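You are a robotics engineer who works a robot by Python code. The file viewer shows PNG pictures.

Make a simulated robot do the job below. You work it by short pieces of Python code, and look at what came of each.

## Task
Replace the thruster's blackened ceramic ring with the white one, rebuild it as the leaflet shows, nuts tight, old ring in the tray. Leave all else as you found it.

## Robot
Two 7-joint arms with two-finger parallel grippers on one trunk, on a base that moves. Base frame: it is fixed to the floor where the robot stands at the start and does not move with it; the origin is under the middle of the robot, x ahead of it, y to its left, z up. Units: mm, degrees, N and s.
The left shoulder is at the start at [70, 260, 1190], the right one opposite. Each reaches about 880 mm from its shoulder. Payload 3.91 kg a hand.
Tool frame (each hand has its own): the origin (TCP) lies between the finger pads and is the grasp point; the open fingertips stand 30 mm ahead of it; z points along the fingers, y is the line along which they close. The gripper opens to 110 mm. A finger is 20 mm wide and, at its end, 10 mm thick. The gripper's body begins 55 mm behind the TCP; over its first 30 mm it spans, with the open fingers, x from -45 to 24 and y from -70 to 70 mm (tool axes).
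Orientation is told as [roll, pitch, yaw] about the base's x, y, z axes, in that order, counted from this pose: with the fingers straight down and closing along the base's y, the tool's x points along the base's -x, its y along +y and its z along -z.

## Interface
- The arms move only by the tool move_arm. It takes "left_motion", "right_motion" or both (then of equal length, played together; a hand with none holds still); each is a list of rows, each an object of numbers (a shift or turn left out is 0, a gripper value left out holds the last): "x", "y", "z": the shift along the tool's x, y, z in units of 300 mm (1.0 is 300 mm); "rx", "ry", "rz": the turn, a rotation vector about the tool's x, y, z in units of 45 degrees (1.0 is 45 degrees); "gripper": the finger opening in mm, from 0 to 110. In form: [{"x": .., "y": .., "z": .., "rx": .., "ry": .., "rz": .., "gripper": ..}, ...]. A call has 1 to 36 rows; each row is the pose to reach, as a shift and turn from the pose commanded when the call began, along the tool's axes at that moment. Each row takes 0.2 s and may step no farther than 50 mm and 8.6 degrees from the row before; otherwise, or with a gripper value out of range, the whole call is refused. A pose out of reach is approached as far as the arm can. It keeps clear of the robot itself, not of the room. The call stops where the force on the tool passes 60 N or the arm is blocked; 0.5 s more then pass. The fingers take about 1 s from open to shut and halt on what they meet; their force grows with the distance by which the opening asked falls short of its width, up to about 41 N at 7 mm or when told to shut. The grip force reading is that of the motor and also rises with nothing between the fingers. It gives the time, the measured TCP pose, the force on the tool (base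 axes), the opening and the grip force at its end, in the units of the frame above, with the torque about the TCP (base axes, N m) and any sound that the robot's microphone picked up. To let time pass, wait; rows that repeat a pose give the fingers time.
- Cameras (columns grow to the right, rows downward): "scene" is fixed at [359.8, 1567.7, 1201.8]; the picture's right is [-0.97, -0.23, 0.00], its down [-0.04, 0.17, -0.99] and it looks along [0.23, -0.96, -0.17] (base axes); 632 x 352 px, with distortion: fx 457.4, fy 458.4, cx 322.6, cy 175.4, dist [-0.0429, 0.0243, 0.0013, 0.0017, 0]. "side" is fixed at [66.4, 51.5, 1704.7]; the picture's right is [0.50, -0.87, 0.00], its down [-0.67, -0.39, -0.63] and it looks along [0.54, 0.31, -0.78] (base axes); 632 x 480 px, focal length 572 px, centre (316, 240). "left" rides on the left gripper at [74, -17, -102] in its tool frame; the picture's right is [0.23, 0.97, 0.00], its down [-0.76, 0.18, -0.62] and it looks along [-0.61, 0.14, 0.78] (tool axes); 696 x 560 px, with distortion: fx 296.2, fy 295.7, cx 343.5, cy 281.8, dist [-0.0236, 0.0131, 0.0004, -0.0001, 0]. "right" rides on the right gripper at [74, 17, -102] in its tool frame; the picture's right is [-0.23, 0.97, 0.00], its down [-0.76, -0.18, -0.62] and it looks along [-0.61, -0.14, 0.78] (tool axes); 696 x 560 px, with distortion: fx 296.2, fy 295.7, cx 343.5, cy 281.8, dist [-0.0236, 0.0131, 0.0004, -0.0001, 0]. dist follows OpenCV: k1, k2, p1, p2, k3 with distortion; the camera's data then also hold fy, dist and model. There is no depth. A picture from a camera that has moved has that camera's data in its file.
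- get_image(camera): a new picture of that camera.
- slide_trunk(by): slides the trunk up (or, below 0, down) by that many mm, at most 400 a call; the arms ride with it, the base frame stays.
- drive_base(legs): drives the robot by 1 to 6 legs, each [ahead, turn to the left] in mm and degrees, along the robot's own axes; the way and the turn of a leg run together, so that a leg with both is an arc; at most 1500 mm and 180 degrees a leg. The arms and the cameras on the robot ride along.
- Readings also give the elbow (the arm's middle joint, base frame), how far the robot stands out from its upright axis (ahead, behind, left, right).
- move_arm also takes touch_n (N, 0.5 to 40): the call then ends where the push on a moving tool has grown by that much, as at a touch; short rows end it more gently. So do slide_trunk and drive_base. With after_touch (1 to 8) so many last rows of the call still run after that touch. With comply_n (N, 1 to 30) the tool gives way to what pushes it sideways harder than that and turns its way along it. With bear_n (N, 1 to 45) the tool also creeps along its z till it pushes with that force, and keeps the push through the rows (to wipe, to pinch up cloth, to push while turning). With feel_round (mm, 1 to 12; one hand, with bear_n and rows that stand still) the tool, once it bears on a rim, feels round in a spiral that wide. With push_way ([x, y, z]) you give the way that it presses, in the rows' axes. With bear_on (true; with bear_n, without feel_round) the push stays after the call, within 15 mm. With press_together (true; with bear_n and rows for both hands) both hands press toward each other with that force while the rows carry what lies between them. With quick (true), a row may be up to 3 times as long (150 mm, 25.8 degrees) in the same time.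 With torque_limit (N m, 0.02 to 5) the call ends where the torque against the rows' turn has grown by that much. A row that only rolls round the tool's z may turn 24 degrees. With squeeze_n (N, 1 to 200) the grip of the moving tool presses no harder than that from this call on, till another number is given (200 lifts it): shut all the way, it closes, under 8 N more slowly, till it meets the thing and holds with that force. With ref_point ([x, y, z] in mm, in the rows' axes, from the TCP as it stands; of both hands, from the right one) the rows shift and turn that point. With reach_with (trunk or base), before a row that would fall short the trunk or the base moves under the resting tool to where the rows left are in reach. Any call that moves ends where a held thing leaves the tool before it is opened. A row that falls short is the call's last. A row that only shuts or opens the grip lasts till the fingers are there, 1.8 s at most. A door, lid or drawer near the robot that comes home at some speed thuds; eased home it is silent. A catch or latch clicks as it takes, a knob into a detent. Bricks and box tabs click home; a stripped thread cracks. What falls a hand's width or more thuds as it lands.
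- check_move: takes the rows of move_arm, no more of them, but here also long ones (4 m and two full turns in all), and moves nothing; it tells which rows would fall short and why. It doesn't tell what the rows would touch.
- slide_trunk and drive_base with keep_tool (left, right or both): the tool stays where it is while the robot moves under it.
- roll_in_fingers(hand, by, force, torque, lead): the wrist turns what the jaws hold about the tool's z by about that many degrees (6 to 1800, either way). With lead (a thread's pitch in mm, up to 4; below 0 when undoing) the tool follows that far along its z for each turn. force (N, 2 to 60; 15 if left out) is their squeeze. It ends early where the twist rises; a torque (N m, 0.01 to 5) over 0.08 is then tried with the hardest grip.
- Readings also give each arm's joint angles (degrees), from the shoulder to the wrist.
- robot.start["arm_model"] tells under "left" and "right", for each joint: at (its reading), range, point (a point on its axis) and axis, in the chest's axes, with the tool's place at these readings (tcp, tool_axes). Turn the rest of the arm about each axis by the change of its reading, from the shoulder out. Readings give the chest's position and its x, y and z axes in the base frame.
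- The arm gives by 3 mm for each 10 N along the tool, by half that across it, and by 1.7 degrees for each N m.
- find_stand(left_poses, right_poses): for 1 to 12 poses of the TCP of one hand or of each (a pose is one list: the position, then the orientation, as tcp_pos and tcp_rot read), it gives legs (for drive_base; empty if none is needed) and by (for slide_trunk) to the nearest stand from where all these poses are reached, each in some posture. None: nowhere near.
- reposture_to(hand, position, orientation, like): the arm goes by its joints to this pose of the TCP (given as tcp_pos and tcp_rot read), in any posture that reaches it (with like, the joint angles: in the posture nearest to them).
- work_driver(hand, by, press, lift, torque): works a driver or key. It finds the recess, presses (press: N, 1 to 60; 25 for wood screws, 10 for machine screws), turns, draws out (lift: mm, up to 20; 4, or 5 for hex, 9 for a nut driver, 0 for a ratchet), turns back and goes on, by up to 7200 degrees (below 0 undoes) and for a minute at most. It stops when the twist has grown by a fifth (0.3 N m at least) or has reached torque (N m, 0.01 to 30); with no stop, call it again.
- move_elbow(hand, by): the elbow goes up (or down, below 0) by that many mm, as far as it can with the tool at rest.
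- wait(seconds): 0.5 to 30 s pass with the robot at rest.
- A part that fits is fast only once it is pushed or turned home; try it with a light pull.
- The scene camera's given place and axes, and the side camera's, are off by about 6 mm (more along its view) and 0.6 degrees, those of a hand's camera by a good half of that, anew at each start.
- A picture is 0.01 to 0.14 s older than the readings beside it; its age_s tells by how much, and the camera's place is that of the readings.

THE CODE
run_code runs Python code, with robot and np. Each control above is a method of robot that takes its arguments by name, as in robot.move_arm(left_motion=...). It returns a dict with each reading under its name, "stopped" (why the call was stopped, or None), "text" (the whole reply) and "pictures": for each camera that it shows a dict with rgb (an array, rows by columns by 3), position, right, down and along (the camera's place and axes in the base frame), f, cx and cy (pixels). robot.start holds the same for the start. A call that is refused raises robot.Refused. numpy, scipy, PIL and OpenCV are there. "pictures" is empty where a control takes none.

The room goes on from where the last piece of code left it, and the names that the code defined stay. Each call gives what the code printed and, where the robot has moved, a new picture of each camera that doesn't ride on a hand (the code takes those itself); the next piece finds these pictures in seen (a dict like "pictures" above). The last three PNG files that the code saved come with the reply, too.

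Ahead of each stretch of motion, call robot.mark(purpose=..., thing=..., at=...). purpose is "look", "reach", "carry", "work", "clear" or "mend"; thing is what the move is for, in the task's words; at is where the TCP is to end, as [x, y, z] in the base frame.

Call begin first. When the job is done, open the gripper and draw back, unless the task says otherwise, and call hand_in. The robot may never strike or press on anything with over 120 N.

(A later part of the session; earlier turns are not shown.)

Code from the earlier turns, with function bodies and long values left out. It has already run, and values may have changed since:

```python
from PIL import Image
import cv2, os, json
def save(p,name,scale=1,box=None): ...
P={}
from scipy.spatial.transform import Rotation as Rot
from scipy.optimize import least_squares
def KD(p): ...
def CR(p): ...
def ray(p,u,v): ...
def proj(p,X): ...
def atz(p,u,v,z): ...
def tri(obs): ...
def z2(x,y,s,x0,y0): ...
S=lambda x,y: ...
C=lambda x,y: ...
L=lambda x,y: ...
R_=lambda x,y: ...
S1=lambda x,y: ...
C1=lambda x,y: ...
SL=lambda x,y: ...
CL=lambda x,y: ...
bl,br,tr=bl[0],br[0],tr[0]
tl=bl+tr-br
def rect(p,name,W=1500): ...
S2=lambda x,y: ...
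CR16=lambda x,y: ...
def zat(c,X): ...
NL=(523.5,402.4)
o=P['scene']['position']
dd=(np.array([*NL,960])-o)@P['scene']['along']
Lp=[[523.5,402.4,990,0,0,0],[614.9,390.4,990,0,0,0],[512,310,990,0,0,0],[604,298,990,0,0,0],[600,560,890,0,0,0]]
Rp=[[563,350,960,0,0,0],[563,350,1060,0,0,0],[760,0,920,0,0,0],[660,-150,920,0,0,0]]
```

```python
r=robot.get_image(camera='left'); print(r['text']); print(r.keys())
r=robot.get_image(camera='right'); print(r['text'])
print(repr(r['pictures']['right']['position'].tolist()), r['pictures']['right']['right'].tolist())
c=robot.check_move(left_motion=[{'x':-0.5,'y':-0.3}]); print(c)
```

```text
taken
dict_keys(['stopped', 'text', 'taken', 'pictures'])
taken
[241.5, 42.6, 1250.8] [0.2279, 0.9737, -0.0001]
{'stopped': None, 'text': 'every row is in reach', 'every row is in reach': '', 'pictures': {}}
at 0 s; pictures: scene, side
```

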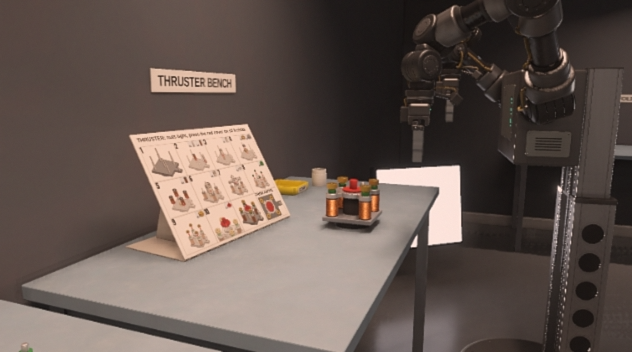

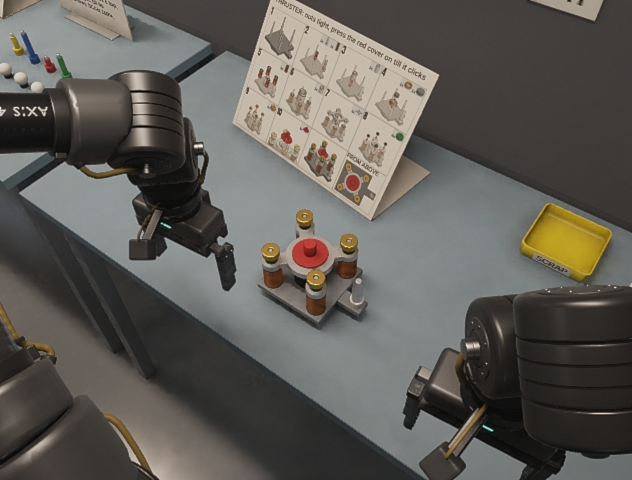

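```python
R0=np.diag([-1.,1,-1])
def Rm(rpy): return Rot.from_euler('xyz',rpy,degrees=True).as_matrix()@R0
ST=dict(robot.start); LOG=[]
def upd(r,show=True,hand=None):
    for k,v in r.items():
        if k not in('text','pictures'): ST[k]=v
    LOG.append({k:v for k,v in r.items() if k!='pictures'})
    if show:
        ls=r['text'].split('\n')
        skip=('chest','stands','trunk','robot x','left_elbow','right_elbow')
        if hand: skip+=('right_' if hand=='left' else 'left_',)
        print(' | '.join(l for l in ls if not l.startswith(skip)))
    return r
def pose(h): return np.array(ST[h+'_tcp_pos'],float),Rm(ST[h+'_tcp_rot'])
SHOT=[]
def shot(c,tag=''):
    p=robot.get_image(camera=c)['pictures'][c]; p=dict(p); p['cam']=c; p['tag']=tag
    if c in('left','right'): p['tp'],p['tR']=pose(c); p['w']=ST[c+'_width']
    SHOT.append(p); return p
for c in('left','right'):
    P[c]=dict(P[c]); P[c]['tp'],P[c]['tR']=pose(c)
robot.mark(purpose='reach',thing='thruster',at=[305,588,1082])
r=upd(robot.drive_base(legs=[[0,30],[150,-5]]))
print(r['text'])
pl=shot('left');pr=shot('right')
for p in (P['left'],pl,P['right'],pr): print((p['position']-p['tp'])@p['tR'], np.round(CR(p)@p['tR'],4).tolist())
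save(pl,'l.png',1.5);save(pr,'r.png',1.5)
```

```text
time: 3.0 | left_tcp_pos: [306.3, 636.9, 1081.9] | left_tcp_rot: [0.0, -0.1, 24.6] | left_ft_force: [-1.3, -0.5, -0.1] | left_torque: [0.02, -0.05, 0.02] | left_width: 110.2 | left_grip_force: 0.2 | left_joint angles: [-18.6, 131.9, 16.1, 122.8, -60.3, 28.2, 143.5] | right_tcp_pos: [408.0, 221.9, 1152.0] | right_tcp_rot: [0.0, 0.0, 24.6] | right_ft_force: [-0.6, -0.1, 0.3] | right_torque: [0.04, -0.02, 0.0] | right_width: 110.1 | right_grip_force: 0.0 | right_joint angles: [128.8, -1.5, -81.8, 116.5, -75.8, 37.1, -144.2]
time: 3.0
left_tcp_pos: [306.3, 636.9, 1081.9]
left_tcp_rot: [0.0, -0.1, 24.6]
left_ft_force: [-1.3, -0.5, -0.1]
left_torque: [0.02, -0.05, 0.02]
left_width: 110.2
left_grip_force: 0.2
left_joint angles: [-18.6, 131.9, 16.1, 122.8, -60.3, 28.2, 143.5]
left_elbow: [75.3, 631.6, 1425.6]
right_tcp_pos: [408.0, 221.9, 1152.0]
right_tcp_rot: [0.0, 0.0, 24.6]
right_ft_force: [-0.6, -0.1, 0.3]
right_torque: [0.04, -0.02, 0.0]
right_width: 110.1
right_grip_force: 0.0
right_joint angles: [128.8, -1.5, -81.8, 116.5, -75.8, 37.1, -144.2]
right_elbow: [551.7, 19.9, 1429.5]
trunk travel left (down, up): [-700.0, 240.0]
robot x, y, heading: [135.1, 67.8, 24.7]
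stands out: [447.0, 284.0, 620.0, 323.0]
chest position: [131.7, 68.3, 1189.0]
chest axes: [[0.9093, 0.4162, 0.0024], [-0.4162, 0.9093, -0.0004], [-0.0024, -0.0007, 1.0]]
[  75.6  -16.4 -101.1] [[0.228, 0.9737, -0.0016], [-0.7622, 0.1775, -0.6225], [-0.6058, 0.1432, 0.7826]]
[  74.7  -16.5 -101.2] [[0.2275, 0.9738, 0.0001], [-0.7607, 0.1778, -0.6243], [-0.6079, 0.142, 0.7812]]
[ 73.9  16.9 -98.4] [[-0.2279, 0.9737, 0.0001], [-0.761, -0.178, -0.6239], [-0.6075, -0.1423, 0.7815]]
[  74.5   16.6 -101.5] [[-0.2276, 0.9737, -0.0006], [-0.7602, -0.1781, -0.6248], [-0.6085, -0.1418, 0.7808]]
at 3 s; pictures: scene, side, l.png, r.png
```

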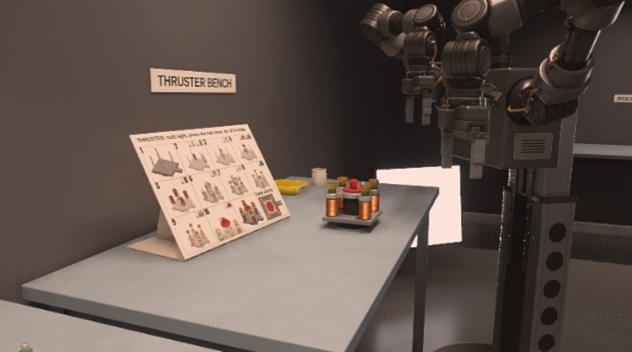

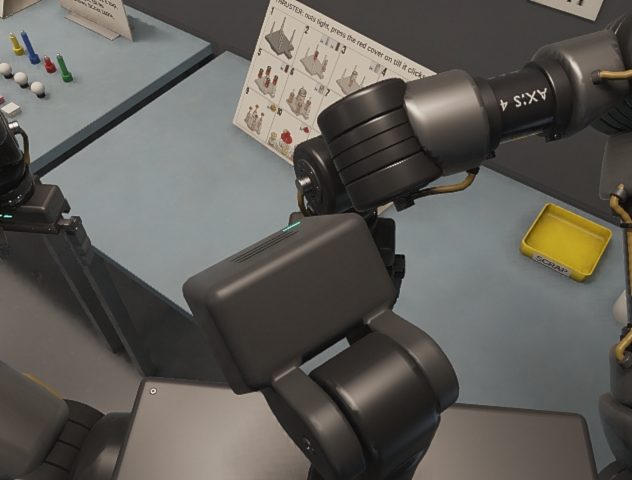

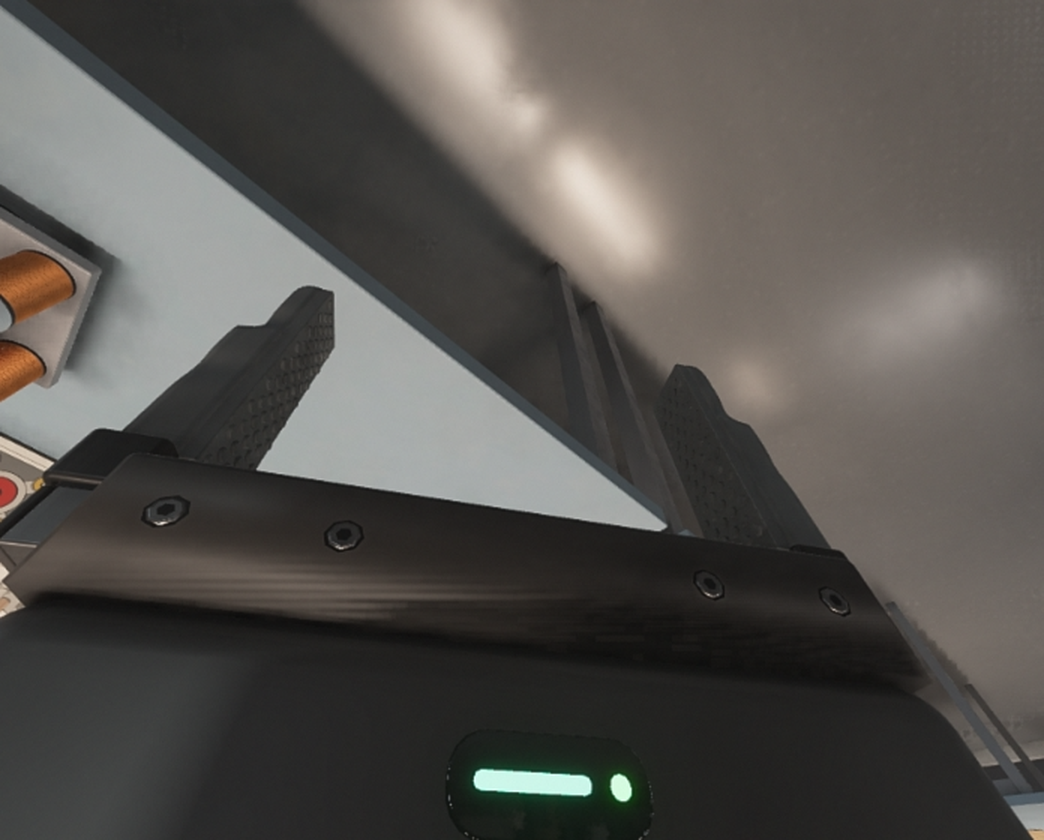

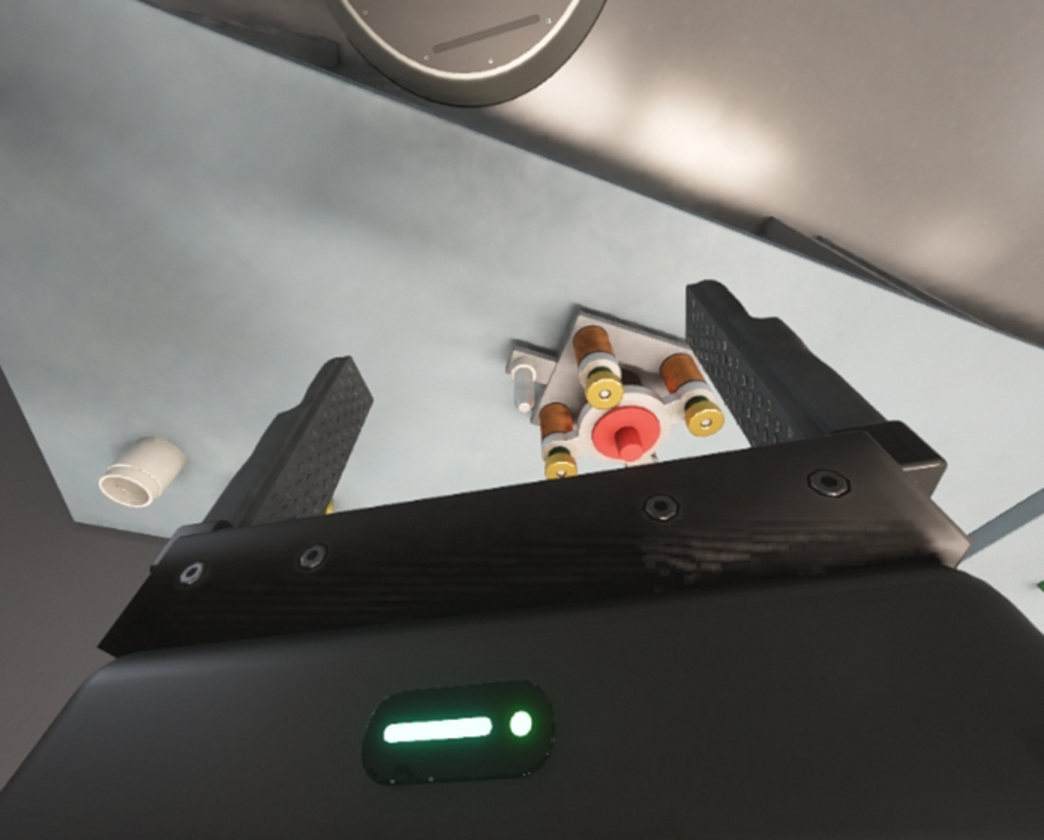

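```python
from scipy.spatial.transform import Slerp
CMD={h:[np.array(ST[h+'_tcp_pos'],float),Rm([0,0,24.6])] for h in('left','right')}
def Ry(yaw): return Rm([0,0,yaw])
def yaw_of(R): return Rot.from_matrix(R@R0).as_euler('xyz',degrees=True)
def path(h,wps,n=None,step=40,astep=8.0,rnd=25):
    """wps: list of (pos, yaw or R or None, gripper or None). returns list of (p,R,g)"""
    p,R=CMD[h]; ps=[p];Rs=[R];gs=[None]
    for w in wps:
        ps.append(np.array(w[0],float)); o=w[1] if len(w)>1 else None
        Rs.append(Rs[-1] if o is None else (Ry(o) if np.isscalar(o) else o)); gs.append(w[2] if len(w)>2 else None)
    cost=[max(np.linalg.norm(ps[i+1]-ps[i])/step,np.degrees(Rot.from_matrix(Rs[i].T@Rs[i+1]).magnitude())/astep,1e-3) for i in range(len(wps))]
    T=np.r_[0,np.cumsum(cost)]; sl=Slerp(T,Rot.from_matrix(Rs)); ps=np.array(ps)
    Ln=np.r_[0,np.cumsum(np.linalg.norm(np.diff(ps,axis=0),axis=1)+1e-6)]
    def pos_at(t):
        s=np.interp(t,T,Ln); w=min(rnd,s,Ln[-1]-s)
        ss=s+np.linspace(-w,w,9)
        return np.array([np.interp(ss,Ln,ps[:,k]).mean() for k in range(3)])
    N=n or max(1,int(np.ceil(T[-1]+ (1.6 if T[-1]>1.5 else 0.5))))
    v=np.ones(N)
    if N>=4: v[0]=.5;v[-1]=.3;v[-2]=.7
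    ts=np.cumsum(v)/v.sum()*T[-1]; out=[]
    for t in ts:
        t=min(t,T[-1]); i=min(np.searchsorted(T,t-1e-9),len(wps))
        g=None
        for j in range(1,i+1):
            if gs[j] is not None: g=gs[j]
        out.append((pos_at(t),sl(t).as_matrix(),g))
    return out
def rows_of(h,pp):
    p0,Rr=CMD[h]; rows=[]
    for p,R,g in pp:
        d=Rr.T@(p-p0)/300; rv=np.degrees(Rot.from_matrix(Rr.T@R).as_rotvec())/45
        row=dict(x=float(d[0]),y=float(d[1]),z=float(d[2]),rx=float(rv[0]),ry=float(rv[1]),rz=float(rv[2]))
        if g is not None: row['gripper']=float(g)
        rows.append(row)
    return rows
def play(pps,show=True,check=False,**kw):
    n=max(len(v) for v in pps.values())
    pps={h:v+[v[-1]]*(n-len(v)) for h,v in pps.items()}
    args={h+'_motion':rows_of(h,v) for h,v in pps.items()}
    if check:
        c=robot.check_move(**args); print(c['text']); return c
    r=upd(robot.move_arm(**args,**kw),show,hand=list(pps)[0] if len(pps)==1 else None)
    for h,v in pps.items():
        if r['stopped'] or kw.get('bear_n') or kw.get('comply_n'):
            CMD[h]=[pose(h)[0],v[-1][1]]; print('CMD resync',h,r['stopped'])
        else: CMD[h]=[v[-1][0].copy(),v[-1][1].copy()]
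        if show: print('  cmd',h,CMD[h][0],yaw_of(CMD[h][1]),'meas-cmd',pose(h)[0]-CMD[h][0])
    return r
def go(h,*wps,n=None,step=40,rnd=25,hold=0,**kw):
    pp=path(h,wps,n=n,step=step,rnd=rnd); pp+= [pp[-1]]*hold
    return play({h:pp},**kw)
pl_=path('left',[([490,400,1060],-30,70)]); pr_=path('right',[([600,10,1110],0,None)],n=len(pl_))
play({'left':pl_,'right':pr_},check=True)
robot.mark(purpose='reach',thing='red cover',at=[490,400,1060])
play({'left':pl_,'right':pr_})
a1=shot('left');b1=shot('right')
print((a1['position']-CMD['left'][0])@CMD['left'][1],(b1['position']-CMD['right'][0])@CMD['right'][1])
save(a1,'l.png',2);save(b1,'r.png',1.5)
```

```text
left hand would fall short: row 8, 9, 10 (row 8: joint 2, 5 at its end (1 is at the shoulder); short by 29.0 mm and 5.0 degrees; another posture of the arm reaches the last pose; with reach_with the robot looks for a place from which the rows are in reach)
time: 5.2 | left_tcp_pos: [454.5, 452.0, 1064.7] | left_tcp_rot: [0.0, -0.2, -18.2] | left_ft_force: [0.2, -0.9, -0.5] | left_torque: [0.0, 0.01, 0.0] | left_width: 69.8 | left_grip_force: 0.1 | left_joint angles: [-62.8, 146.7, 80.9, 120.4, -83.5, 22.5, 133.9] | left hand out of reach, approached as far as the arm can: row 8 (row 8: joint 2, 5 at its end (1 is at the shoulder); short by 29.0 mm and 5.0 degrees) | right_tcp_pos: [580.0, 35.6, 1115.7] | right_tcp_rot: [0.0, -0.1, 2.7] | right_ft_force: [-0.8, -1.0, 0.0] | right_torque: [-0.01, 0.04, 0.04] | right_width: 110.1 | right_grip_force: 0.1 | right_joint angles: [135.4, 33.7, -109.1, 131.2, -70.4, 32.7, -151.3] | left joints allow a turn about the tool's z of: [300.0, -30.0] | right joints allow a turn about the tool's z of: [320.0, -20.0]
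  cmd left [ 490.  400. 1060.] [  0.   0. -30.] meas-cmd [-35.5  52.    4.7]
  cmd right [ 600.   10. 1110.] [0. 0. 0.] meas-cmd [-20.   25.6   5.7]
[ 127.1   -6.  -105.4] [  95.1   40.1 -106.1]
at 5 s; pictures: scene, side, l.png, r.png
```

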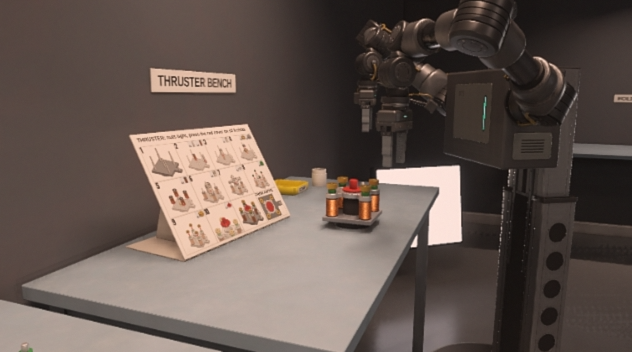

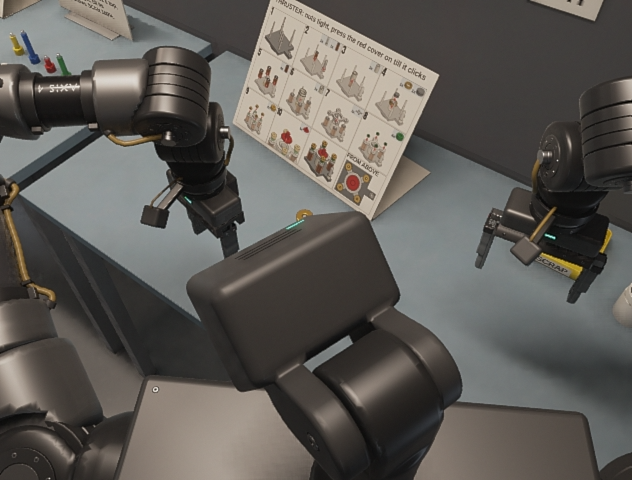

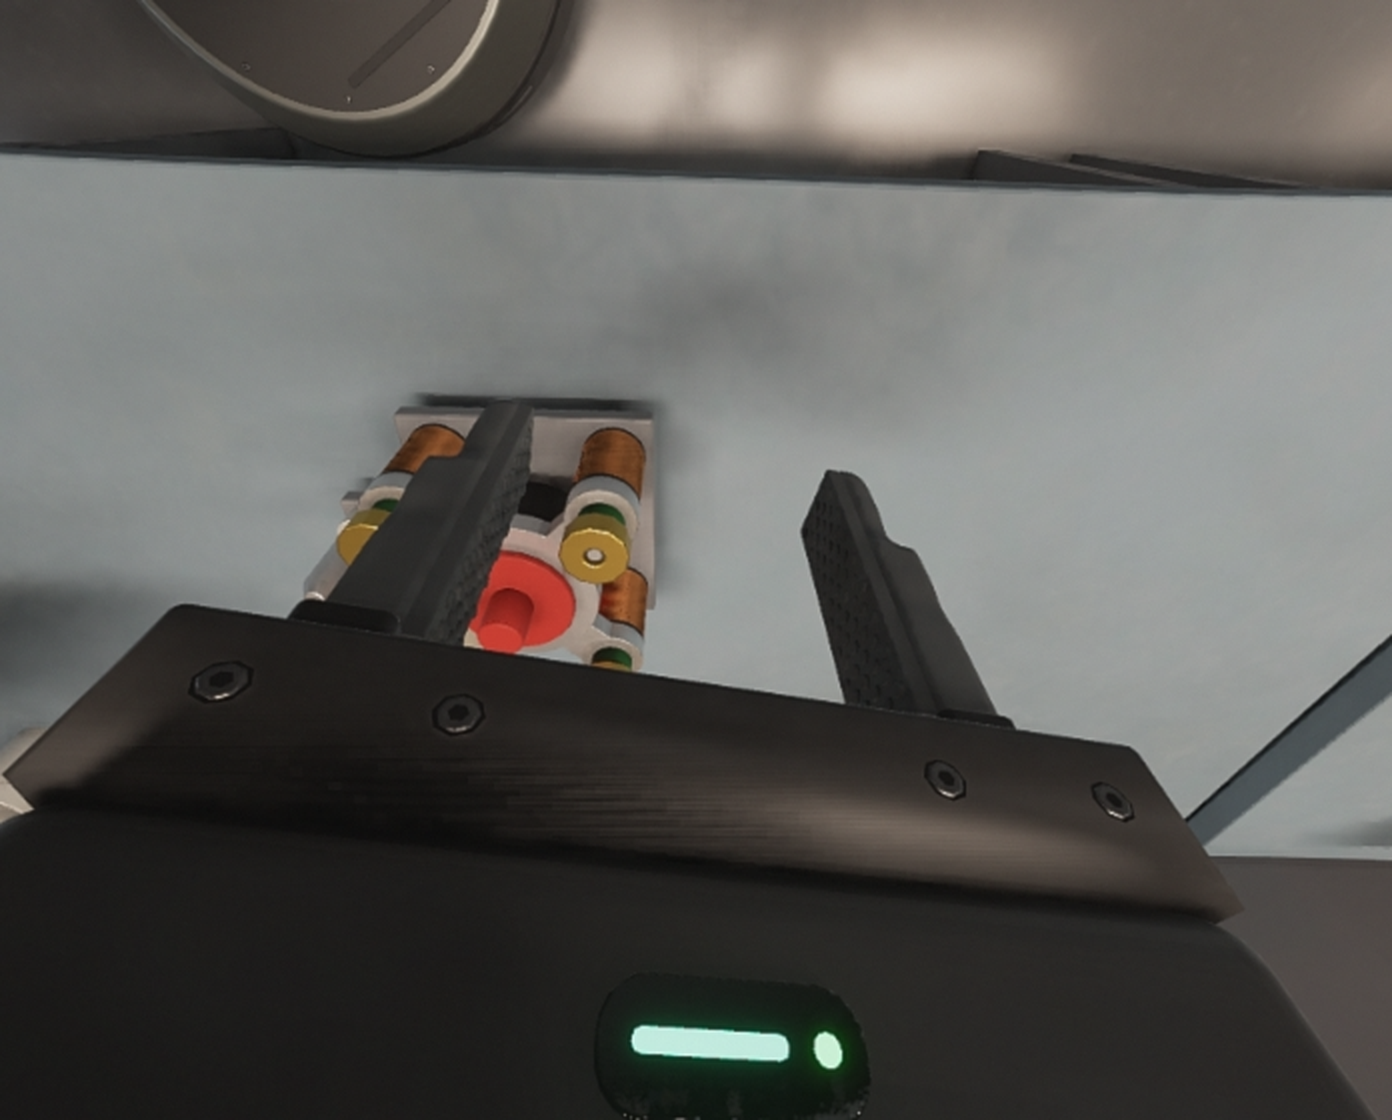

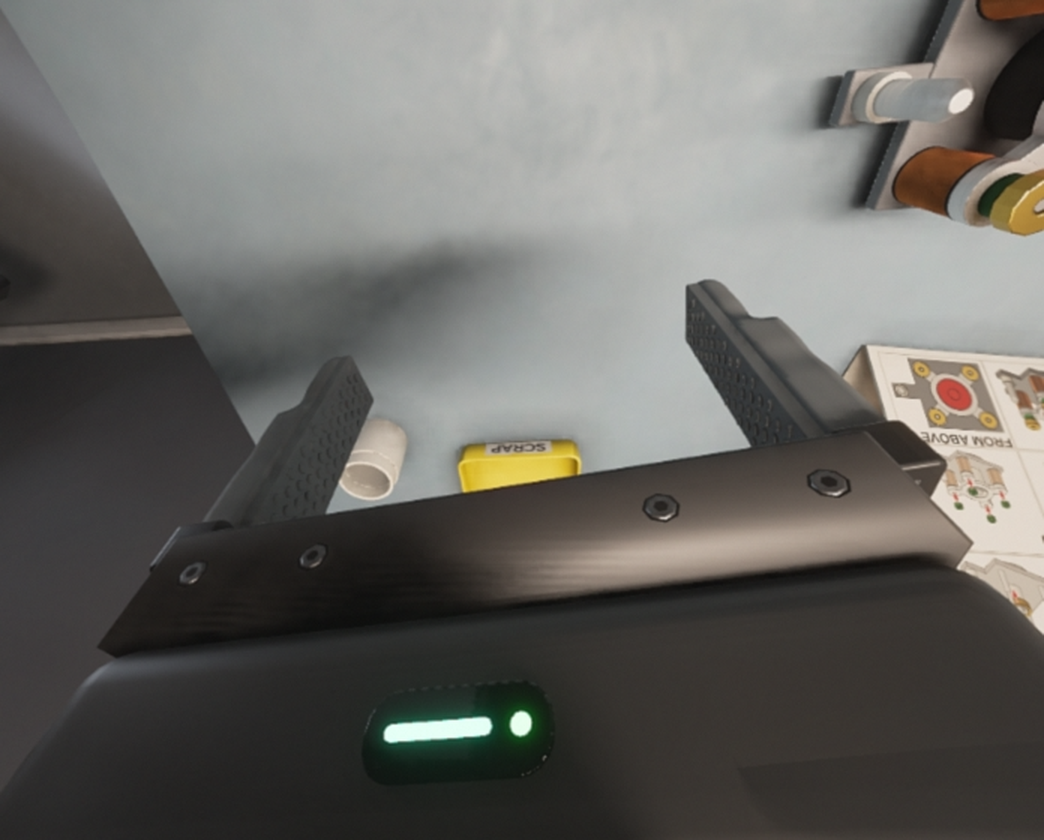

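```python
AM=robot.start['arm_model']
def chest(): return np.array(ST['chest position'],float),np.array(ST['chest axes'],float).T
def fk(h,q,ch=None,full=False):
    m=AM[h]; R=np.eye(3); t=np.zeros(3); pts=[]
    for i in range(7):
        a=np.array(m['axis'][i]);a=a/np.linalg.norm(a);p=np.array(m['point'][i])
        pts.append(R@p+t)
        Ri=Rot.from_rotvec(a*np.radians(q[i]-m['at'][i])).as_matrix()
        t=t+R@(p-Ri@p); R=R@Ri
    c,Rc=ch or chest()
    out=(c+Rc@(R@np.array(m['tcp'])+t),Rc@R@np.array(m['tool_axes']).T)
    return out+(np.array([c+Rc@x for x in pts]),) if full else out
for h in('left','right'):
    p,R=fk(h,ST[h+'_joint angles']); print(h,p,yaw_of(R),ST[h+'_tcp_pos'])
RG=np.array(AM['left']['range'])
def ik(h,p,R,q0,wm=0.02,ch=None):
    mid=RG.mean(1);hw=(RG[:,1]-RG[:,0])/2
    def f(q):
        a,B=fk(h,q,ch); u=(q-mid)/hw
        return np.r_[a-p,300*Rot.from_matrix(B@R.T).as_rotvec(),wm*100*u**4]
    s=least_squares(f,np.clip(q0,RG[:,0]+.1,RG[:,1]-.1),bounds=(RG[:,0],RG[:,1]),max_nfev=60)
    return s.x,np.linalg.norm(s.fun[:6]),np.minimum(s.x-RG[:,0],RG[:,1]-s.x)[:6].min()
rng=np.random.default_rng(0)
for dz in (0,-100,100):
  c,Rc=chest();ch=(c+[0,0,dz],Rc)
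  sols=[]
  for k in range(14):
    q,e,m=ik('left',np.array([563,350,990.]),Ry(-97),rng.uniform(RG[:,0],RG[:,1]),ch=ch)
    if e<2 and not any(np.abs(q-s).max()<8 for s in sols): sols.append(q);print(dz,q,round(e,2),round(m,1),fk('left',q,ch,True)[2][3])
```

```text
left [ 453.7  450.3 1064.3] [ -0.1  -0.2 -18.1] [454.5, 452.0, 1064.7]
right [ 580.2   34.6 1114.3] [ 0.  -0.   2.7] [580.0, 35.6, 1115.7]
0 [ 115.9    8.  -117.7  100.3  -62.1   21.2   59.6] 0.01 21.9 [ 393.4  500.1 1342.3]
-100 [ 128.5    7.5 -118.2   97.9  -62.5   34.8   57.8] 0.01 21.5 [ 356.9  480.3 1314.1]
100 [ 102.4    7.6 -117.8   96.8  -62.7    9.2   56.9] 0.01 21.3 [ 418.4  508.6 1356.8]
at 5 s; pictures: none, as the robot has not moved
```

```python
qL=np.array(ST['left_joint angles']);qR=np.array(ST['right_joint angles'])
pts=[(563,350,990),(512,310,990),(604,298,990),(615,390,990),(523,402,1030),(512,310,1040),(520,520,885),(660,520,885),(500,600,885),(640,600,885)]
c,Rc=chest()
for name,q0 in(('same',qL),('flip',np.array([116,8,-118,100,-62,21,60.]))):
  for dz in (0,120,230):
    print(name,dz,[ (round(e,1),round(m)) for q,e,m in [ik('left',np.array(p,float),Ry(-60),q0,ch=(c+[0,0,dz],Rc)) for p in pts]])
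for p,y in(((563,350,960),83),((563,350,960),-7),((563,350,1070),-7),((870,-17,940),0),((788,-158,920),-20)):
    q,e,m=ik('right',np.array(p,float),Ry(y),qR);print('right',p,q,round(e,1),round(m))
q1,e,m=ik('left',np.array([540,385,1075.]),Ry(-97),np.array([116,8,-118,100,-62,21,60.]));print(q1,e,m)
for t in np.linspace(0,1,11):
    p,R,pp=fk('left',qL+(q1-qL)*t,full=True);print(round(t,1),p,R[:,2].round(2),pp[3])
```

```text
same 0 [(np.float64(116.3), 0), (np.float64(115.3), 0), (np.float64(167.4), 0), (np.float64(126.0), 0), (np.float64(61.5), 0), (np.float64(108.6), 0), (np.float64(47.5), 0), (np.float64(140.0), 0), (np.float64(15.8), 0), (np.float64(112.4), 0)]
same 120 [(np.float64(153.1), 0), (np.float64(152.7), 0), (np.float64(202.5), 0), (np.float64(161.8), 0), (np.float64(89.3), 0), (np.float64(133.6), 0), (np.float64(120.2), 0), (np.float64(201.1), 0), (np.float64(94.3), 0), (np.float64(176.1), 0)]
same 230 [(np.float64(210.7), 0), (np.float64(210.2), 0), (np.float64(256.4), 0), (np.float64(218.7), 0), (np.float64(143.1), 0), (np.float64(181.6), 0), (np.float64(206.5), 0), (np.float64(276.1), 0), (np.float64(185.7), 0), (np.float64(254.2), 0)]
flip 0 [(np.float64(0.0), 22), (np.float64(0.0), 23), (np.float64(0.0), 21), (np.float64(0.0), 20), (np.float64(0.0), 21), (np.float64(0.0), 23), (np.float64(0.0), 19), (np.float64(0.0), 17), (np.float64(0.0), 18), (np.float64(0.0), 16)]
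flip 120 [(np.float64(0.0), 21), (np.float64(0.0), 22), (np.float64(0.0), 20), (np.float64(0.0), 20), (np.float64(0.0), 21), (np.float64(0.0), 22), (np.float64(0.0), 21), (np.float64(0.1), 21), (np.float64(0.0), 21), (np.float64(0.1), 10)]
flip 230 [(np.float64(0.0), 21), (np.float64(0.0), 21), (np.float64(0.0), 19), (np.float64(0.0), 20), (np.float64(0.0), 21), (np.float64(0.0), 21), (np.float64(0.0), 24), (np.float64(17.8), 0), (np.float64(0.0), 25), (np.float64(24.5), 0)]
right (563, 350, 960) [ 137.2  -23.  -147.    94.7    2.8   36.7 -172. ] 165.1 0
right (563, 350, 960) [ 111.2  -15.6 -118.3   76.6  -60.8   27.4 -144.2] 0.0 7
right (563, 350, 1070) [ 125.9  -15.7 -119.7   76.3  -58.    42.6 -143.3] 0.0 7
right (870, -17, 940) [ 117.9   25.6 -147.    89.8  -45.9   18.9 -172. ] 92.4 0
right (788, -158, 920) [ 122.3   48.4 -147.   103.7  -56.1   10.4 -172. ] 40.3 0
[ 127.6   13.6 -118.8  103.9  -63.    31.    56.8] 0.005561941950025696 21.040523705123583
0.0 [ 453.7  450.3 1064.3] [ 0. -0. -1.] [ 284.3  622.6 1337.4]
0.1 [ 407.4  575.3 1109.7] [ 0.1  0.1 -1. ] [ 167.8  650.9 1381.1]
0.2 [ 337.9  656.2 1122.6] [ 0.2  0.  -1. ] [  54.9  666.2 1368. ]
0.3 [ 289.3  687.9 1091.7] [ 0.3 -0.1 -0.9] [ -23.7  676.3 1306. ]
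0.4 [ 293.1  674.5 1039.4] [ 0.4 -0.3 -0.9] [ -45.9  686.5 1219.6]
0.5 [ 347.2  622.8 1000.4] [ 0.5 -0.5 -0.7] [  -6.9  697.2 1142.3]
0.6 [420.6 542.7 993.8] [ 0.4 -0.7 -0.6] [  79.2  702.7 1104.6]
0.7 [ 479.2  452.6 1010.7] [ 0.2 -0.7 -0.6] [ 184.4  694.  1122.4]
0.8 [ 510.   379.8 1029.3] [ 0.1 -0.7 -0.8] [ 277.1  662.4 1193. ]
0.9 [ 525.   353.1 1042.9] [-0.  -0.4 -0.9] [ 332.8  603.  1296.8]
1.0 [ 540.  385. 1075.] [-0. -0. -1.] [ 340.4  517.  1406. ]
at 5 s; pictures: none, as the robot has not moved
```

```python
def fk_cmd(h):
    p,R=fk(h,ST[h+'_joint angles']); return p,R
CMD['right']=[pose('right')[0],Ry(2.7)]
tgt=np.array([520,440,1085.])
q1,e,m=ik('left',tgt,Ry(-97),q1);print(q1,e,m)
HP=np.array([[sx*10,sy*45,30] for sx in(-1,1) for sy in(-1,1)]+[[x,y,-55] for x in(-45,24) for y in(-70,70)]+[[100,-17,-90]])
mind=1e9;minz=1e9
for t in np.linspace(0,1,41):
    p,R=fk('left',qL+(q1-qL)*t);W=p+HP@R.T
    d=np.hypot(np.maximum(np.hypot(W[:,0]-563,W[:,1]-350)-85,0),np.maximum(W[:,2]-980,0)).min();mind=min(mind,d);minz=min(minz,W[:,2].min())
print(mind,minz)
if mind>35:
    robot.mark(purpose='reach',thing='red cover',at=tgt.tolist())
    r=upd(robot.reposture_to(hand='left',position=tgt.tolist(),orientation=[0,0,-97],like=q1.tolist()))
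    CMD['left']=[tgt.copy(),Ry(-97)]
    a2=shot('left');save(a2,'l.png',2)
    print(fk_cmd('left')[0],(a2['position']-CMD['left'][0])@CMD['left'][1],ST['chest position'])
```

```text
[ 129.7   20.6 -121.5  105.7  -64.8   31.3   50.1] 0.006338712449340394 19.182684660227423
8.576440860140906 948.3419605091141
at 5 s; pictures: none, as the robot has not moved
```

```python
def clear(qa,qb):
    mind=1e9;minz=1e9;mx=-1e9
    for t in np.linspace(0,1,41):
        p,R=fk('left',qa+(qb-qa)*t);W=p+HP@R.T
        d=np.hypot(np.maximum(np.hypot(W[:,0]-563,W[:,1]-350)-85,0),np.maximum(W[:,2]-980,0)).min();mind=min(mind,d);minz=min(minz,W[:,2].min());mx=max(mx,W[:,0].max())
    return round(mind),round(minz),round(mx)
for tg in [(520,440,1140),(540,440,1120),(540,480,1110),(520,480,1130),(500,500,1100),(560,400,1130)]:
    for y in(-50,-97):
        q,e,m=ik('left',np.array(tg,float),Ry(y),q1);print(tg,y,q,round(m),clear(qL,q))
```

```text
(520, 440, 1140) -50 [ 136.5   19.1 -123.1  102.1  -65.9   39.3   93.9] 18 (36, 965, 603)
(520, 440, 1140) -97 [ 136.5   19.  -123.1  102.1  -65.8   39.4   46.9] 18 (41, 973, 592)
(540, 440, 1120) -50 [ 133.    17.2 -123.4   98.6  -65.5   37.5   92.8] 18 (14, 948, 623)
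(540, 440, 1120) -97 [ 133.    17.2 -123.5   98.6  -65.5   37.6   45.8] 19 (20, 955, 612)
(540, 480, 1110) -50 [ 131.6   20.2 -125.9   96.1  -66.8   36.4   86.4] 17 (18, 933, 623)
(540, 480, 1110) -97 [ 131.6   20.2 -125.9   96.1  -66.7   36.4   39.5] 17 (14, 941, 612)
(520, 480, 1130) -50 [ 135.3   22.  -125.9   99.7  -67.2   38.    87.5] 17 (34, 950, 603)
(520, 480, 1130) -97 [ 135.3   22.  -126.    99.7  -67.1   38.1   40.5] 17 (33, 958, 592)
(500, 500, 1100) -50 [ 132.8   27.1 -125.5  104.7  -67.5   32.8   87.7] 17 (42, 941, 583)
(500, 500, 1100) -97 [ 132.8   27.  -125.6  104.7  -67.4   32.8   40.7] 17 (30, 950, 572)
(560, 400, 1130) -50 [ 133.2   11.3 -122.1   94.7  -64.6   40.3   95.8] 19 (13, 952, 643)
(560, 400, 1130) -97 [ 133.3   11.3 -122.2   94.8  -64.4   40.3   48.9] 20 (20, 958, 632)
at 5 s; pictures: none, as the robot has not moved
```

```python
tgt=np.array([490,440,1130.])
q1,e,m=ik('left',tgt,Ry(-70),q1);cl=clear(qL,q1);print(q1,e,m,cl)
if cl[0]>50:
    robot.mark(purpose='reach',thing='red cover',at=tgt.tolist())
    r=upd(robot.reposture_to(hand='left',position=tgt.tolist(),orientation=[0,0,-70],like=q1.tolist()))
    CMD['left']=[tgt.copy(),Ry(-70)]
    a2=shot('left');save(a2,'l.png',2)
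    print(fk_cmd('left')[0],(a2['position']-CMD['left'][0])@CMD['left'][1],ST['chest position'])
```

```text
[ 137.    23.1 -121.2  110.   -65.7   36.5   78.2] 0.007106334591763256 18.27891459708374 (46, 976, 572)
at 5 s; pictures: none, as the robot has not moved
```

```python
robot.mark(purpose='reach',thing='red cover',at=tgt.tolist())
r=upd(robot.reposture_to(hand='left',position=tgt.tolist(),orientation=[0,0,-70],like=q1.tolist()))
CMD['left']=[tgt.copy(),Ry(-70)]
a2=shot('left');save(a2,'l.png',2)
print(fk_cmd('left')[0],(a2['position']-CMD['left'][0])@CMD['left'][1],ST['chest position'])
```

```text
Traceback (most recent call last):
  File "code15", line 3, in <module>
    r=upd(robot.reposture_to(hand='left',position=tgt.tolist(),orientation=[0,0,-70],like=q1.tolist()))
          ~~~~~~~~~~~~~~~~~~^^^^^^^^^^^^^^^^^^^^^^^^^^^^^^^^^^^^^^^^^^^^^^^^^^^^^^^^^^^^^^^^^^^^^^^^^^
Refused: it found no way there; nothing moved
at 5 s; pictures: scene, side
```

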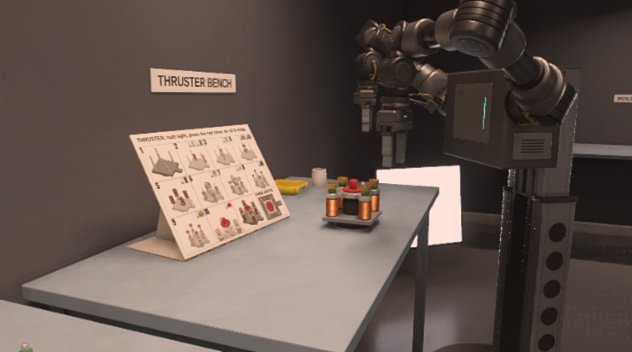

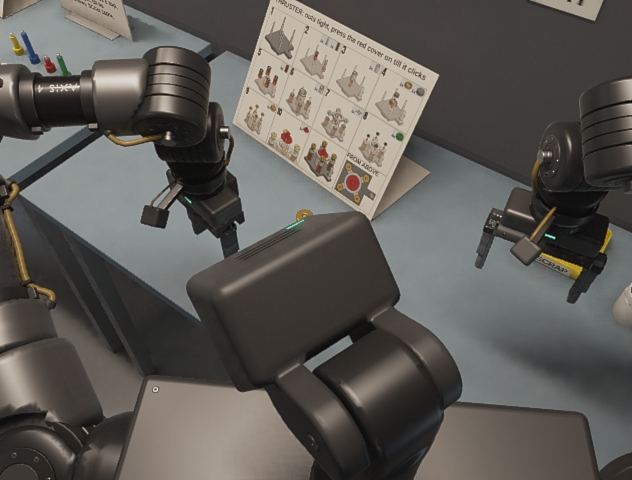

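```python
def dev(qa,qb):
    pa=fk('left',qa)[0];pb=fk('left',qb)[0];d=0;s=0
    for t in np.linspace(0,1,31):
        p=fk('left',qa+(qb-qa)*t)[0];u=np.clip((p-pa)@(pb-pa)/((pb-pa)@(pb-pa)),0,1)
        d=max(d,np.linalg.norm(p-pa-u*(pb-pa)));s=max(s,min(pa[2],pb[2])-p[2])
    return round(d),round(s)
res=[]
for tg in [(x,y,z) for x in(360,420,470) for y in(500,560,620) for z in(1120,1180)]:
    q,e,m=ik('left',np.array(tg,float),Ry(-50),q1);print(tg,q,round(m),dev(qL,q),clear(qL,q))
```

```text
(360, 500, 1120) [ 145.3   43.9 -122.4  132.3  -71.1   33.9   98.3] 12 (199, 21) (68, 996, 518)
(360, 500, 1180) [ 153.8   41.1 -124.1  126.3  -73.5   43.4   92.6] 11 (207, 0) (68, 1022, 518)
(360, 560, 1120) [ 147.7   47.4 -130.7  124.4  -74.7   32.8   83.2] 9 (176, 37) (68, 980, 518)
(360, 560, 1180) [ 156.    43.  -133.9  118.6  -76.6   41.8   77.7] 7 (188, 15) (68, 1002, 518)
(360, 620, 1120) [ 148.8   49.3 -137.8  114.5  -77.5   31.9   68.6] 7 (163, 55) (68, 963, 518)
(360, 620, 1180) [ 156.4   43.7 -142.1  108.9  -79.    40.6   63.2] 5 (181, 37) (68, 979, 518)
(420, 500, 1120) [ 140.7   36.4 -124.   120.7  -69.3   33.3   93.8] 15 (241, 36) (68, 978, 518)
(420, 500, 1180) [ 148.7   33.4 -126.4  115.2  -71.1   42.5   88.6] 13 (249, 12) (68, 1002, 518)
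(420, 560, 1120) [ 141.7   39.7 -130.4  113.4  -72.1   33.2   80.4] 12 (220, 53) (68, 962, 518)
(420, 560, 1180) [ 149.4   35.5 -134.   107.9  -73.8   42.    75.2] 10 (232, 33) (68, 982, 518)
(420, 620, 1120) [ 141.7   41.6 -136.   104.   -74.5   33.4   67. ] 9 (209, 72) (68, 943, 518)
(420, 620, 1180) [ 148.8   36.4 -140.6   98.3  -76.2   42.1   61.7] 6 (227, 56) (68, 958, 521)
(470, 500, 1120) [ 137.3   30.1 -125.4  110.2  -68.3   34.4   89.4] 16 (280, 52) (62, 962, 554)
(470, 500, 1180) [ 144.8   27.  -128.4  104.8  -69.8   43.4   84.5] 14 (287, 30) (68, 983, 559)
(470, 560, 1120) [ 137.5   33.1 -130.7  103.1  -70.7   34.8   77.2] 13 (261, 70) (68, 944, 555)
(470, 560, 1180) [ 144.6   29.  -134.7   97.6  -72.3   43.7   72. ] 12 (274, 51) (68, 961, 562)
(470, 620, 1120) [ 136.7   34.7 -135.6   93.7  -73.    35.8   64.4] 11 (252, 91) (68, 922, 556)
(470, 620, 1180) [ 143.3   29.6 -140.8   87.9  -74.8   44.7   59. ] 6 (269, 78) (68, 935, 564)
at 5 s; pictures: none, as the robot has not moved
```

```python
done=False
for tg in [(400,490,1110),(380,500,1120),(360,510,1120),(350,540,1130),(330,560,1140)]:
    tgt=np.array(tg,float);q,e,m=ik('left',tgt,Ry(-50),q1)
    if clear(qL,q)[0]<50: continue
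    try:
        robot.mark(purpose='reach',thing='red cover',at=tgt.tolist())
        r=upd(robot.reposture_to(hand='left',position=tgt.tolist(),orientation=[0,0,-50],like=q.tolist()));done=True;break
    except robot.Refused as ex: print(tg,ex)
if done:
    CMD['left']=[tgt.copy(),Ry(-50)]
    a2=shot('left');save(a2,'l.png',2)
    print(tgt,fk_cmd('left')[0],(a2['position']-CMD['left'][0])@CMD['left'][1],ST['chest position'])
```

```text
(400, 490, 1110) it found no way there; nothing moved
(380, 500, 1120) it found no way there; nothing moved
(360, 510, 1120) it found no way there; nothing moved
(350, 540, 1130) it found no way there; nothing moved
(330, 560, 1140) it found no way there; nothing moved
at 5 s; pictures: scene, side
```

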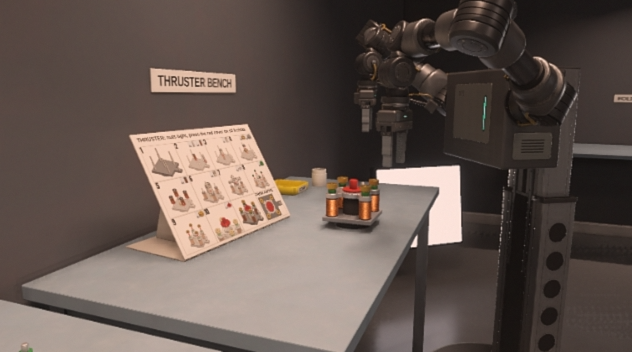

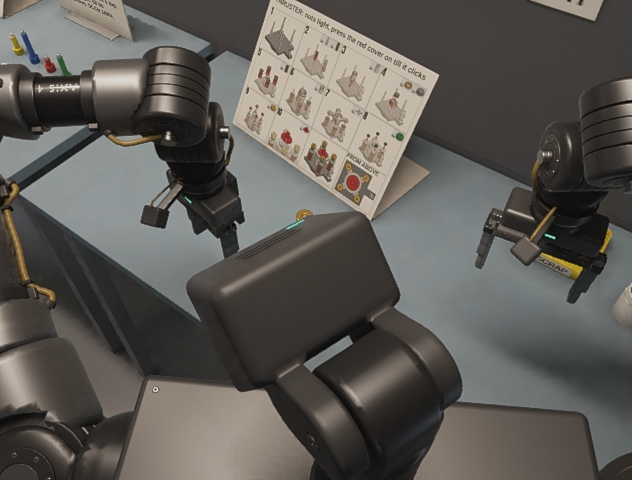

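```python
def ik_j2(h,p,R,q0,j2):
    def f(q):
        a,B=fk(h,q); return np.r_[a-p,300*Rot.from_matrix(B@R.T).as_rotvec(),0.5*(q[1]-j2)]
    s=least_squares(f,np.clip(q0,RG[:,0]+.1,RG[:,1]-.1),bounds=(RG[:,0],RG[:,1]),max_nfev=80)
    return s.x,np.linalg.norm(s.fun[:6]),np.minimum(s.x-RG[:,0],RG[:,1]-s.x).min()
cands=[]
for tg in [(400,490,1100),(360,540,1100),(330,600,1100),(280,640,1100),(360,540,1180)]:
    for j2 in(45,60,72):
        q,e,m=ik_j2('left',np.array(tg,float),Ry(-30),[120,50,-110,120,-70,20,100],j2)
        d=dev(qL,q);cl=clear(qL,q);print(tg,q,round(e,1),round(m),d,cl)
        if e<1 and m>2 and d[0]<195 and d[1]<48 and cl[0]>50: cands.append((tg,q))
done=False
for tg,q in cands:
    tgt=np.array(tg,float)
    try:
        robot.mark(purpose='reach',thing='red cover',at=tgt.tolist())
        r=upd(robot.reposture_to(hand='left',position=tgt.tolist(),orientation=[0,0,-30],like=q.tolist()));done=True;break
    except robot.Refused as ex: print(tg,ex)
if done:
    CMD['left']=[tgt.copy(),Ry(-30)]
    print(tgt,fk_cmd('left')[0],ST['chest position'])
```

```text
(400, 490, 1100) [ 126.9   42.4 -102.8  126.8  -84.    29.   118.3] 0.1 0 (241, 37) (68, 977, 518)
(400, 490, 1100) [ 126.8   42.6 -102.7  126.9  -84.    29.   118.2] 1.0 0 (241, 37) (68, 978, 518)
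(400, 490, 1100) [ 126.8   42.8 -102.7  127.   -84.    28.9  118.2] 1.6 0 (241, 37) (68, 978, 518)
(360, 540, 1100) [ 148.    45.  -134.4  128.8  -67.5   30.2  109.7] 0.0 13 (179, 44) (68, 970, 518)
(360, 540, 1100) [ 134.3   51.  -112.   128.6  -84.    29.4  109.2] 0.5 0 (192, 37) (68, 980, 518)
(360, 540, 1100) [ 134.3   51.2 -112.   128.7  -84.    29.3  109.2] 1.2 0 (191, 37) (68, 980, 518)
(330, 600, 1100) [ 155.5   49.7 -147.   124.6  -69.1   30.1   95.8] 0.3 0 (136, 58) (68, 958, 518)
(330, 600, 1100) [ 144.5   56.7 -127.1  124.1  -84.    28.5   94.8] 0.2 0 (152, 46) (68, 972, 518)
(330, 600, 1100) [ 144.5   56.9 -127.1  124.2  -84.    28.5   94.8] 0.8 0 (152, 46) (68, 972, 518)
(280, 640, 1100) [ 160.5   60.3 -147.   123.6  -82.3   28.7   84.4] 1.0 0 (108, 54) (68, 965, 518)
(280, 640, 1100) [ 160.6   60.5 -147.   123.7  -82.4   28.7   84.4] 0.0 0 (108, 54) (68, 965, 518)
(280, 640, 1100) [ 159.4   61.5 -144.7  123.7  -84.    28.4   84.3] 0.6 0 (110, 52) (68, 967, 518)
(360, 540, 1180) [ 150.6   45.  -122.5  121.   -82.5   41.3  102. ] 0.0 1 (198, 5) (68, 1010, 518)
(360, 540, 1180) [ 149.4   45.7 -120.5  121.1  -84.    41.   102. ] 0.8 0 (198, 4) (68, 1011, 518)
(360, 540, 1180) [ 149.4   45.8 -120.4  121.2  -84.    40.9  102. ] 1.5 0 (198, 3) (68, 1011, 518)
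(360, 540, 1100) it found no way there; nothing moved
at 5 s; pictures: scene, side
```

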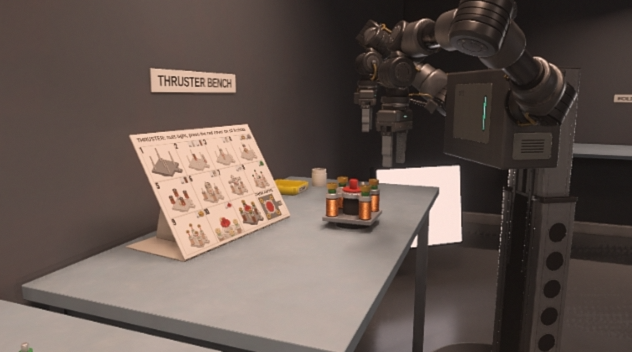

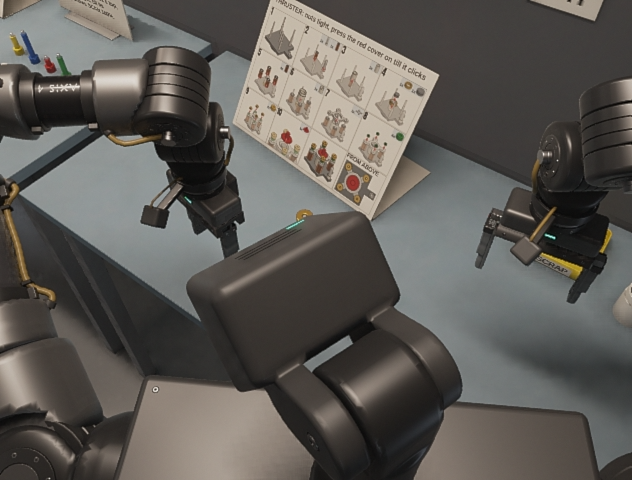

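```python
CMD['left']=[fk_cmd('left')[0]*.5+pose('left')[0]*.5,Rm(ST['left_tcp_rot'])]
def ok(pps,**kw):
    c=play(pps,check=True); return c['text'].startswith('every row is in reach')
pp=path('left',[([330,600,1150],-40,None)])
if ok({'left':pp}):
    robot.mark(purpose='mend',thing='left arm posture',at=[330,600,1150])
    play({'left':pp})
    qL=np.array(ST['left_joint angles'])
    for tg in [(520,420,1100),(490,440,1130),(450,480,1130),(400,520,1130)]:
        q,e,m=ik('left',np.array(tg,float),Ry(-70),q1);print(tg,q,dev(qL,q),clear(qL,q))
```

```text
every row is in reach
time: 6.9 | left_tcp_pos: [328.2, 601.4, 1147.6] | left_tcp_rot: [0.1, -0.2, -40.1] | left_ft_force: [0.0, 0.3, 0.2] | left_torque: [-0.01, -0.02, 0.02] | left_width: 69.8 | left_grip_force: 0.0 | left_joint angles: [-18.3, 133.1, 32.3, 121.2, -71.7, 37.5, 82.3] | left joints allow a turn about the tool's z of: [250.0, -90.0]
  cmd left [ 330.  600. 1150.] [  0.   0. -40.] meas-cmd [-1.8  1.4 -2.4]
(520, 420, 1100) [ 131.6   18.7 -120.4  106.2  -64.3   33.3   79.9] (114, 75) (26, 982, 601)
(490, 440, 1130) [ 136.9   23.2 -121.1  110.1  -65.7   36.5   78.3] (104, 88) (54, 1000, 571)
(450, 480, 1130) [ 139.7   31.  -123.1  115.8  -67.9   35.3   74.7] (104, 88) (73, 1001, 532)
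(400, 520, 1130) [ 144.2   39.8 -126.2  121.7  -71.2   34.6   70.1] (111, 87) (106, 1004, 487)
at 7 s; pictures: scene, side
```

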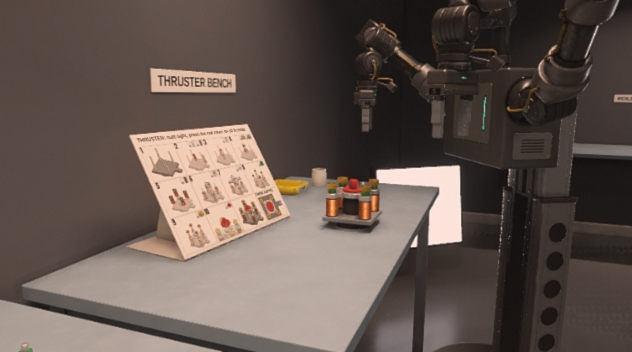

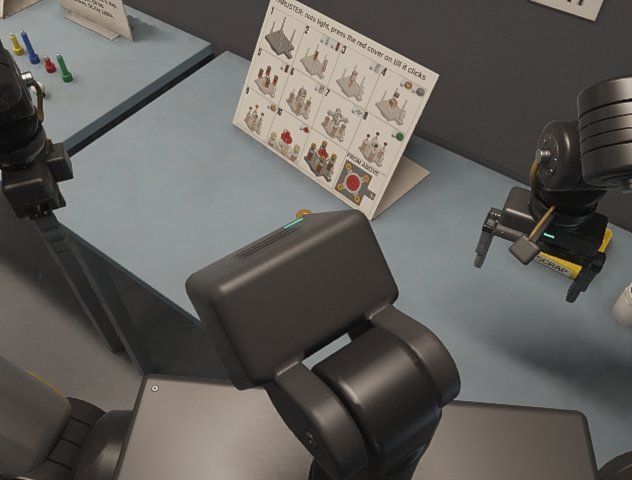

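```python
cands=[]
for tg in [(470,460,1080),(470,460,1050),(450,480,1060),(450,480,1030),(420,500,1040),(380,520,1040),(400,440,1060),(420,420,1080)]:
    q,e,m=ik('left',np.array(tg,float),Ry(-70),q1);d=dev(qL,q);cl=clear(qL,q);print(tg,q,d,cl)
    if cl[0]>40 and d[1]<48: cands.append((tg,q))
done=False
for tg,q in cands:
    tgt=np.array(tg,float)
    try:
        robot.mark(purpose='reach',thing='red cover',at=tgt.tolist())
        r=upd(robot.reposture_to(hand='left',position=tgt.tolist(),orientation=[0,0,-70],like=q.tolist()));done=True;break
    except robot.Refused as ex: print(tg,ex)
if done:
    CMD['left']=[tgt.copy(),Ry(-70)]
    a2=shot('left');save(a2,'l.png',2)
    print(tgt,fk_cmd('left')[0],(a2['position']-CMD['left'][0])@CMD['left'][1],ST['chest position'])
```

```text
(470, 460, 1080) [ 131.6   28.4 -121.   116.3  -65.8   28.3   79.5] (116, 61) (32, 977, 551)
(470, 460, 1050) [ 127.5   28.8 -120.7  117.5  -65.3   23.8   80.5] (124, 47) (14, 961, 551)
(450, 480, 1060) [ 130.1   32.8 -121.8  119.9  -66.5   24.6   78.3] (122, 52) (39, 967, 531)
(450, 480, 1030) [ 125.8   33.1 -121.5  120.7  -66.1   20.1   79. ] (130, 40) (37, 949, 531)
(420, 500, 1040) [ 129.1   38.4 -122.7  124.9  -67.6   20.8   77.3] (128, 43) (68, 956, 501)
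(380, 520, 1040) [ 132.1   45.  -124.3  130.5  -69.6   20.1   75.7] (130, 42) (105, 959, 463)
(400, 440, 1060) [ 131.9   33.9 -117.2  133.7  -65.    23.3   92.1] (111, 35) (53, 984, 483)
(420, 420, 1080) [ 133.3   29.7 -115.6  129.9  -64.3   26.9   93.2] (103, 43) (52, 996, 502)
(420, 500, 1040) it found no way there; nothing moved
(380, 520, 1040) it found no way there; nothing moved
(400, 440, 1060) it found no way there; nothing moved
(420, 420, 1080) it found no way there; nothing moved
at 7 s; pictures: scene, side
```

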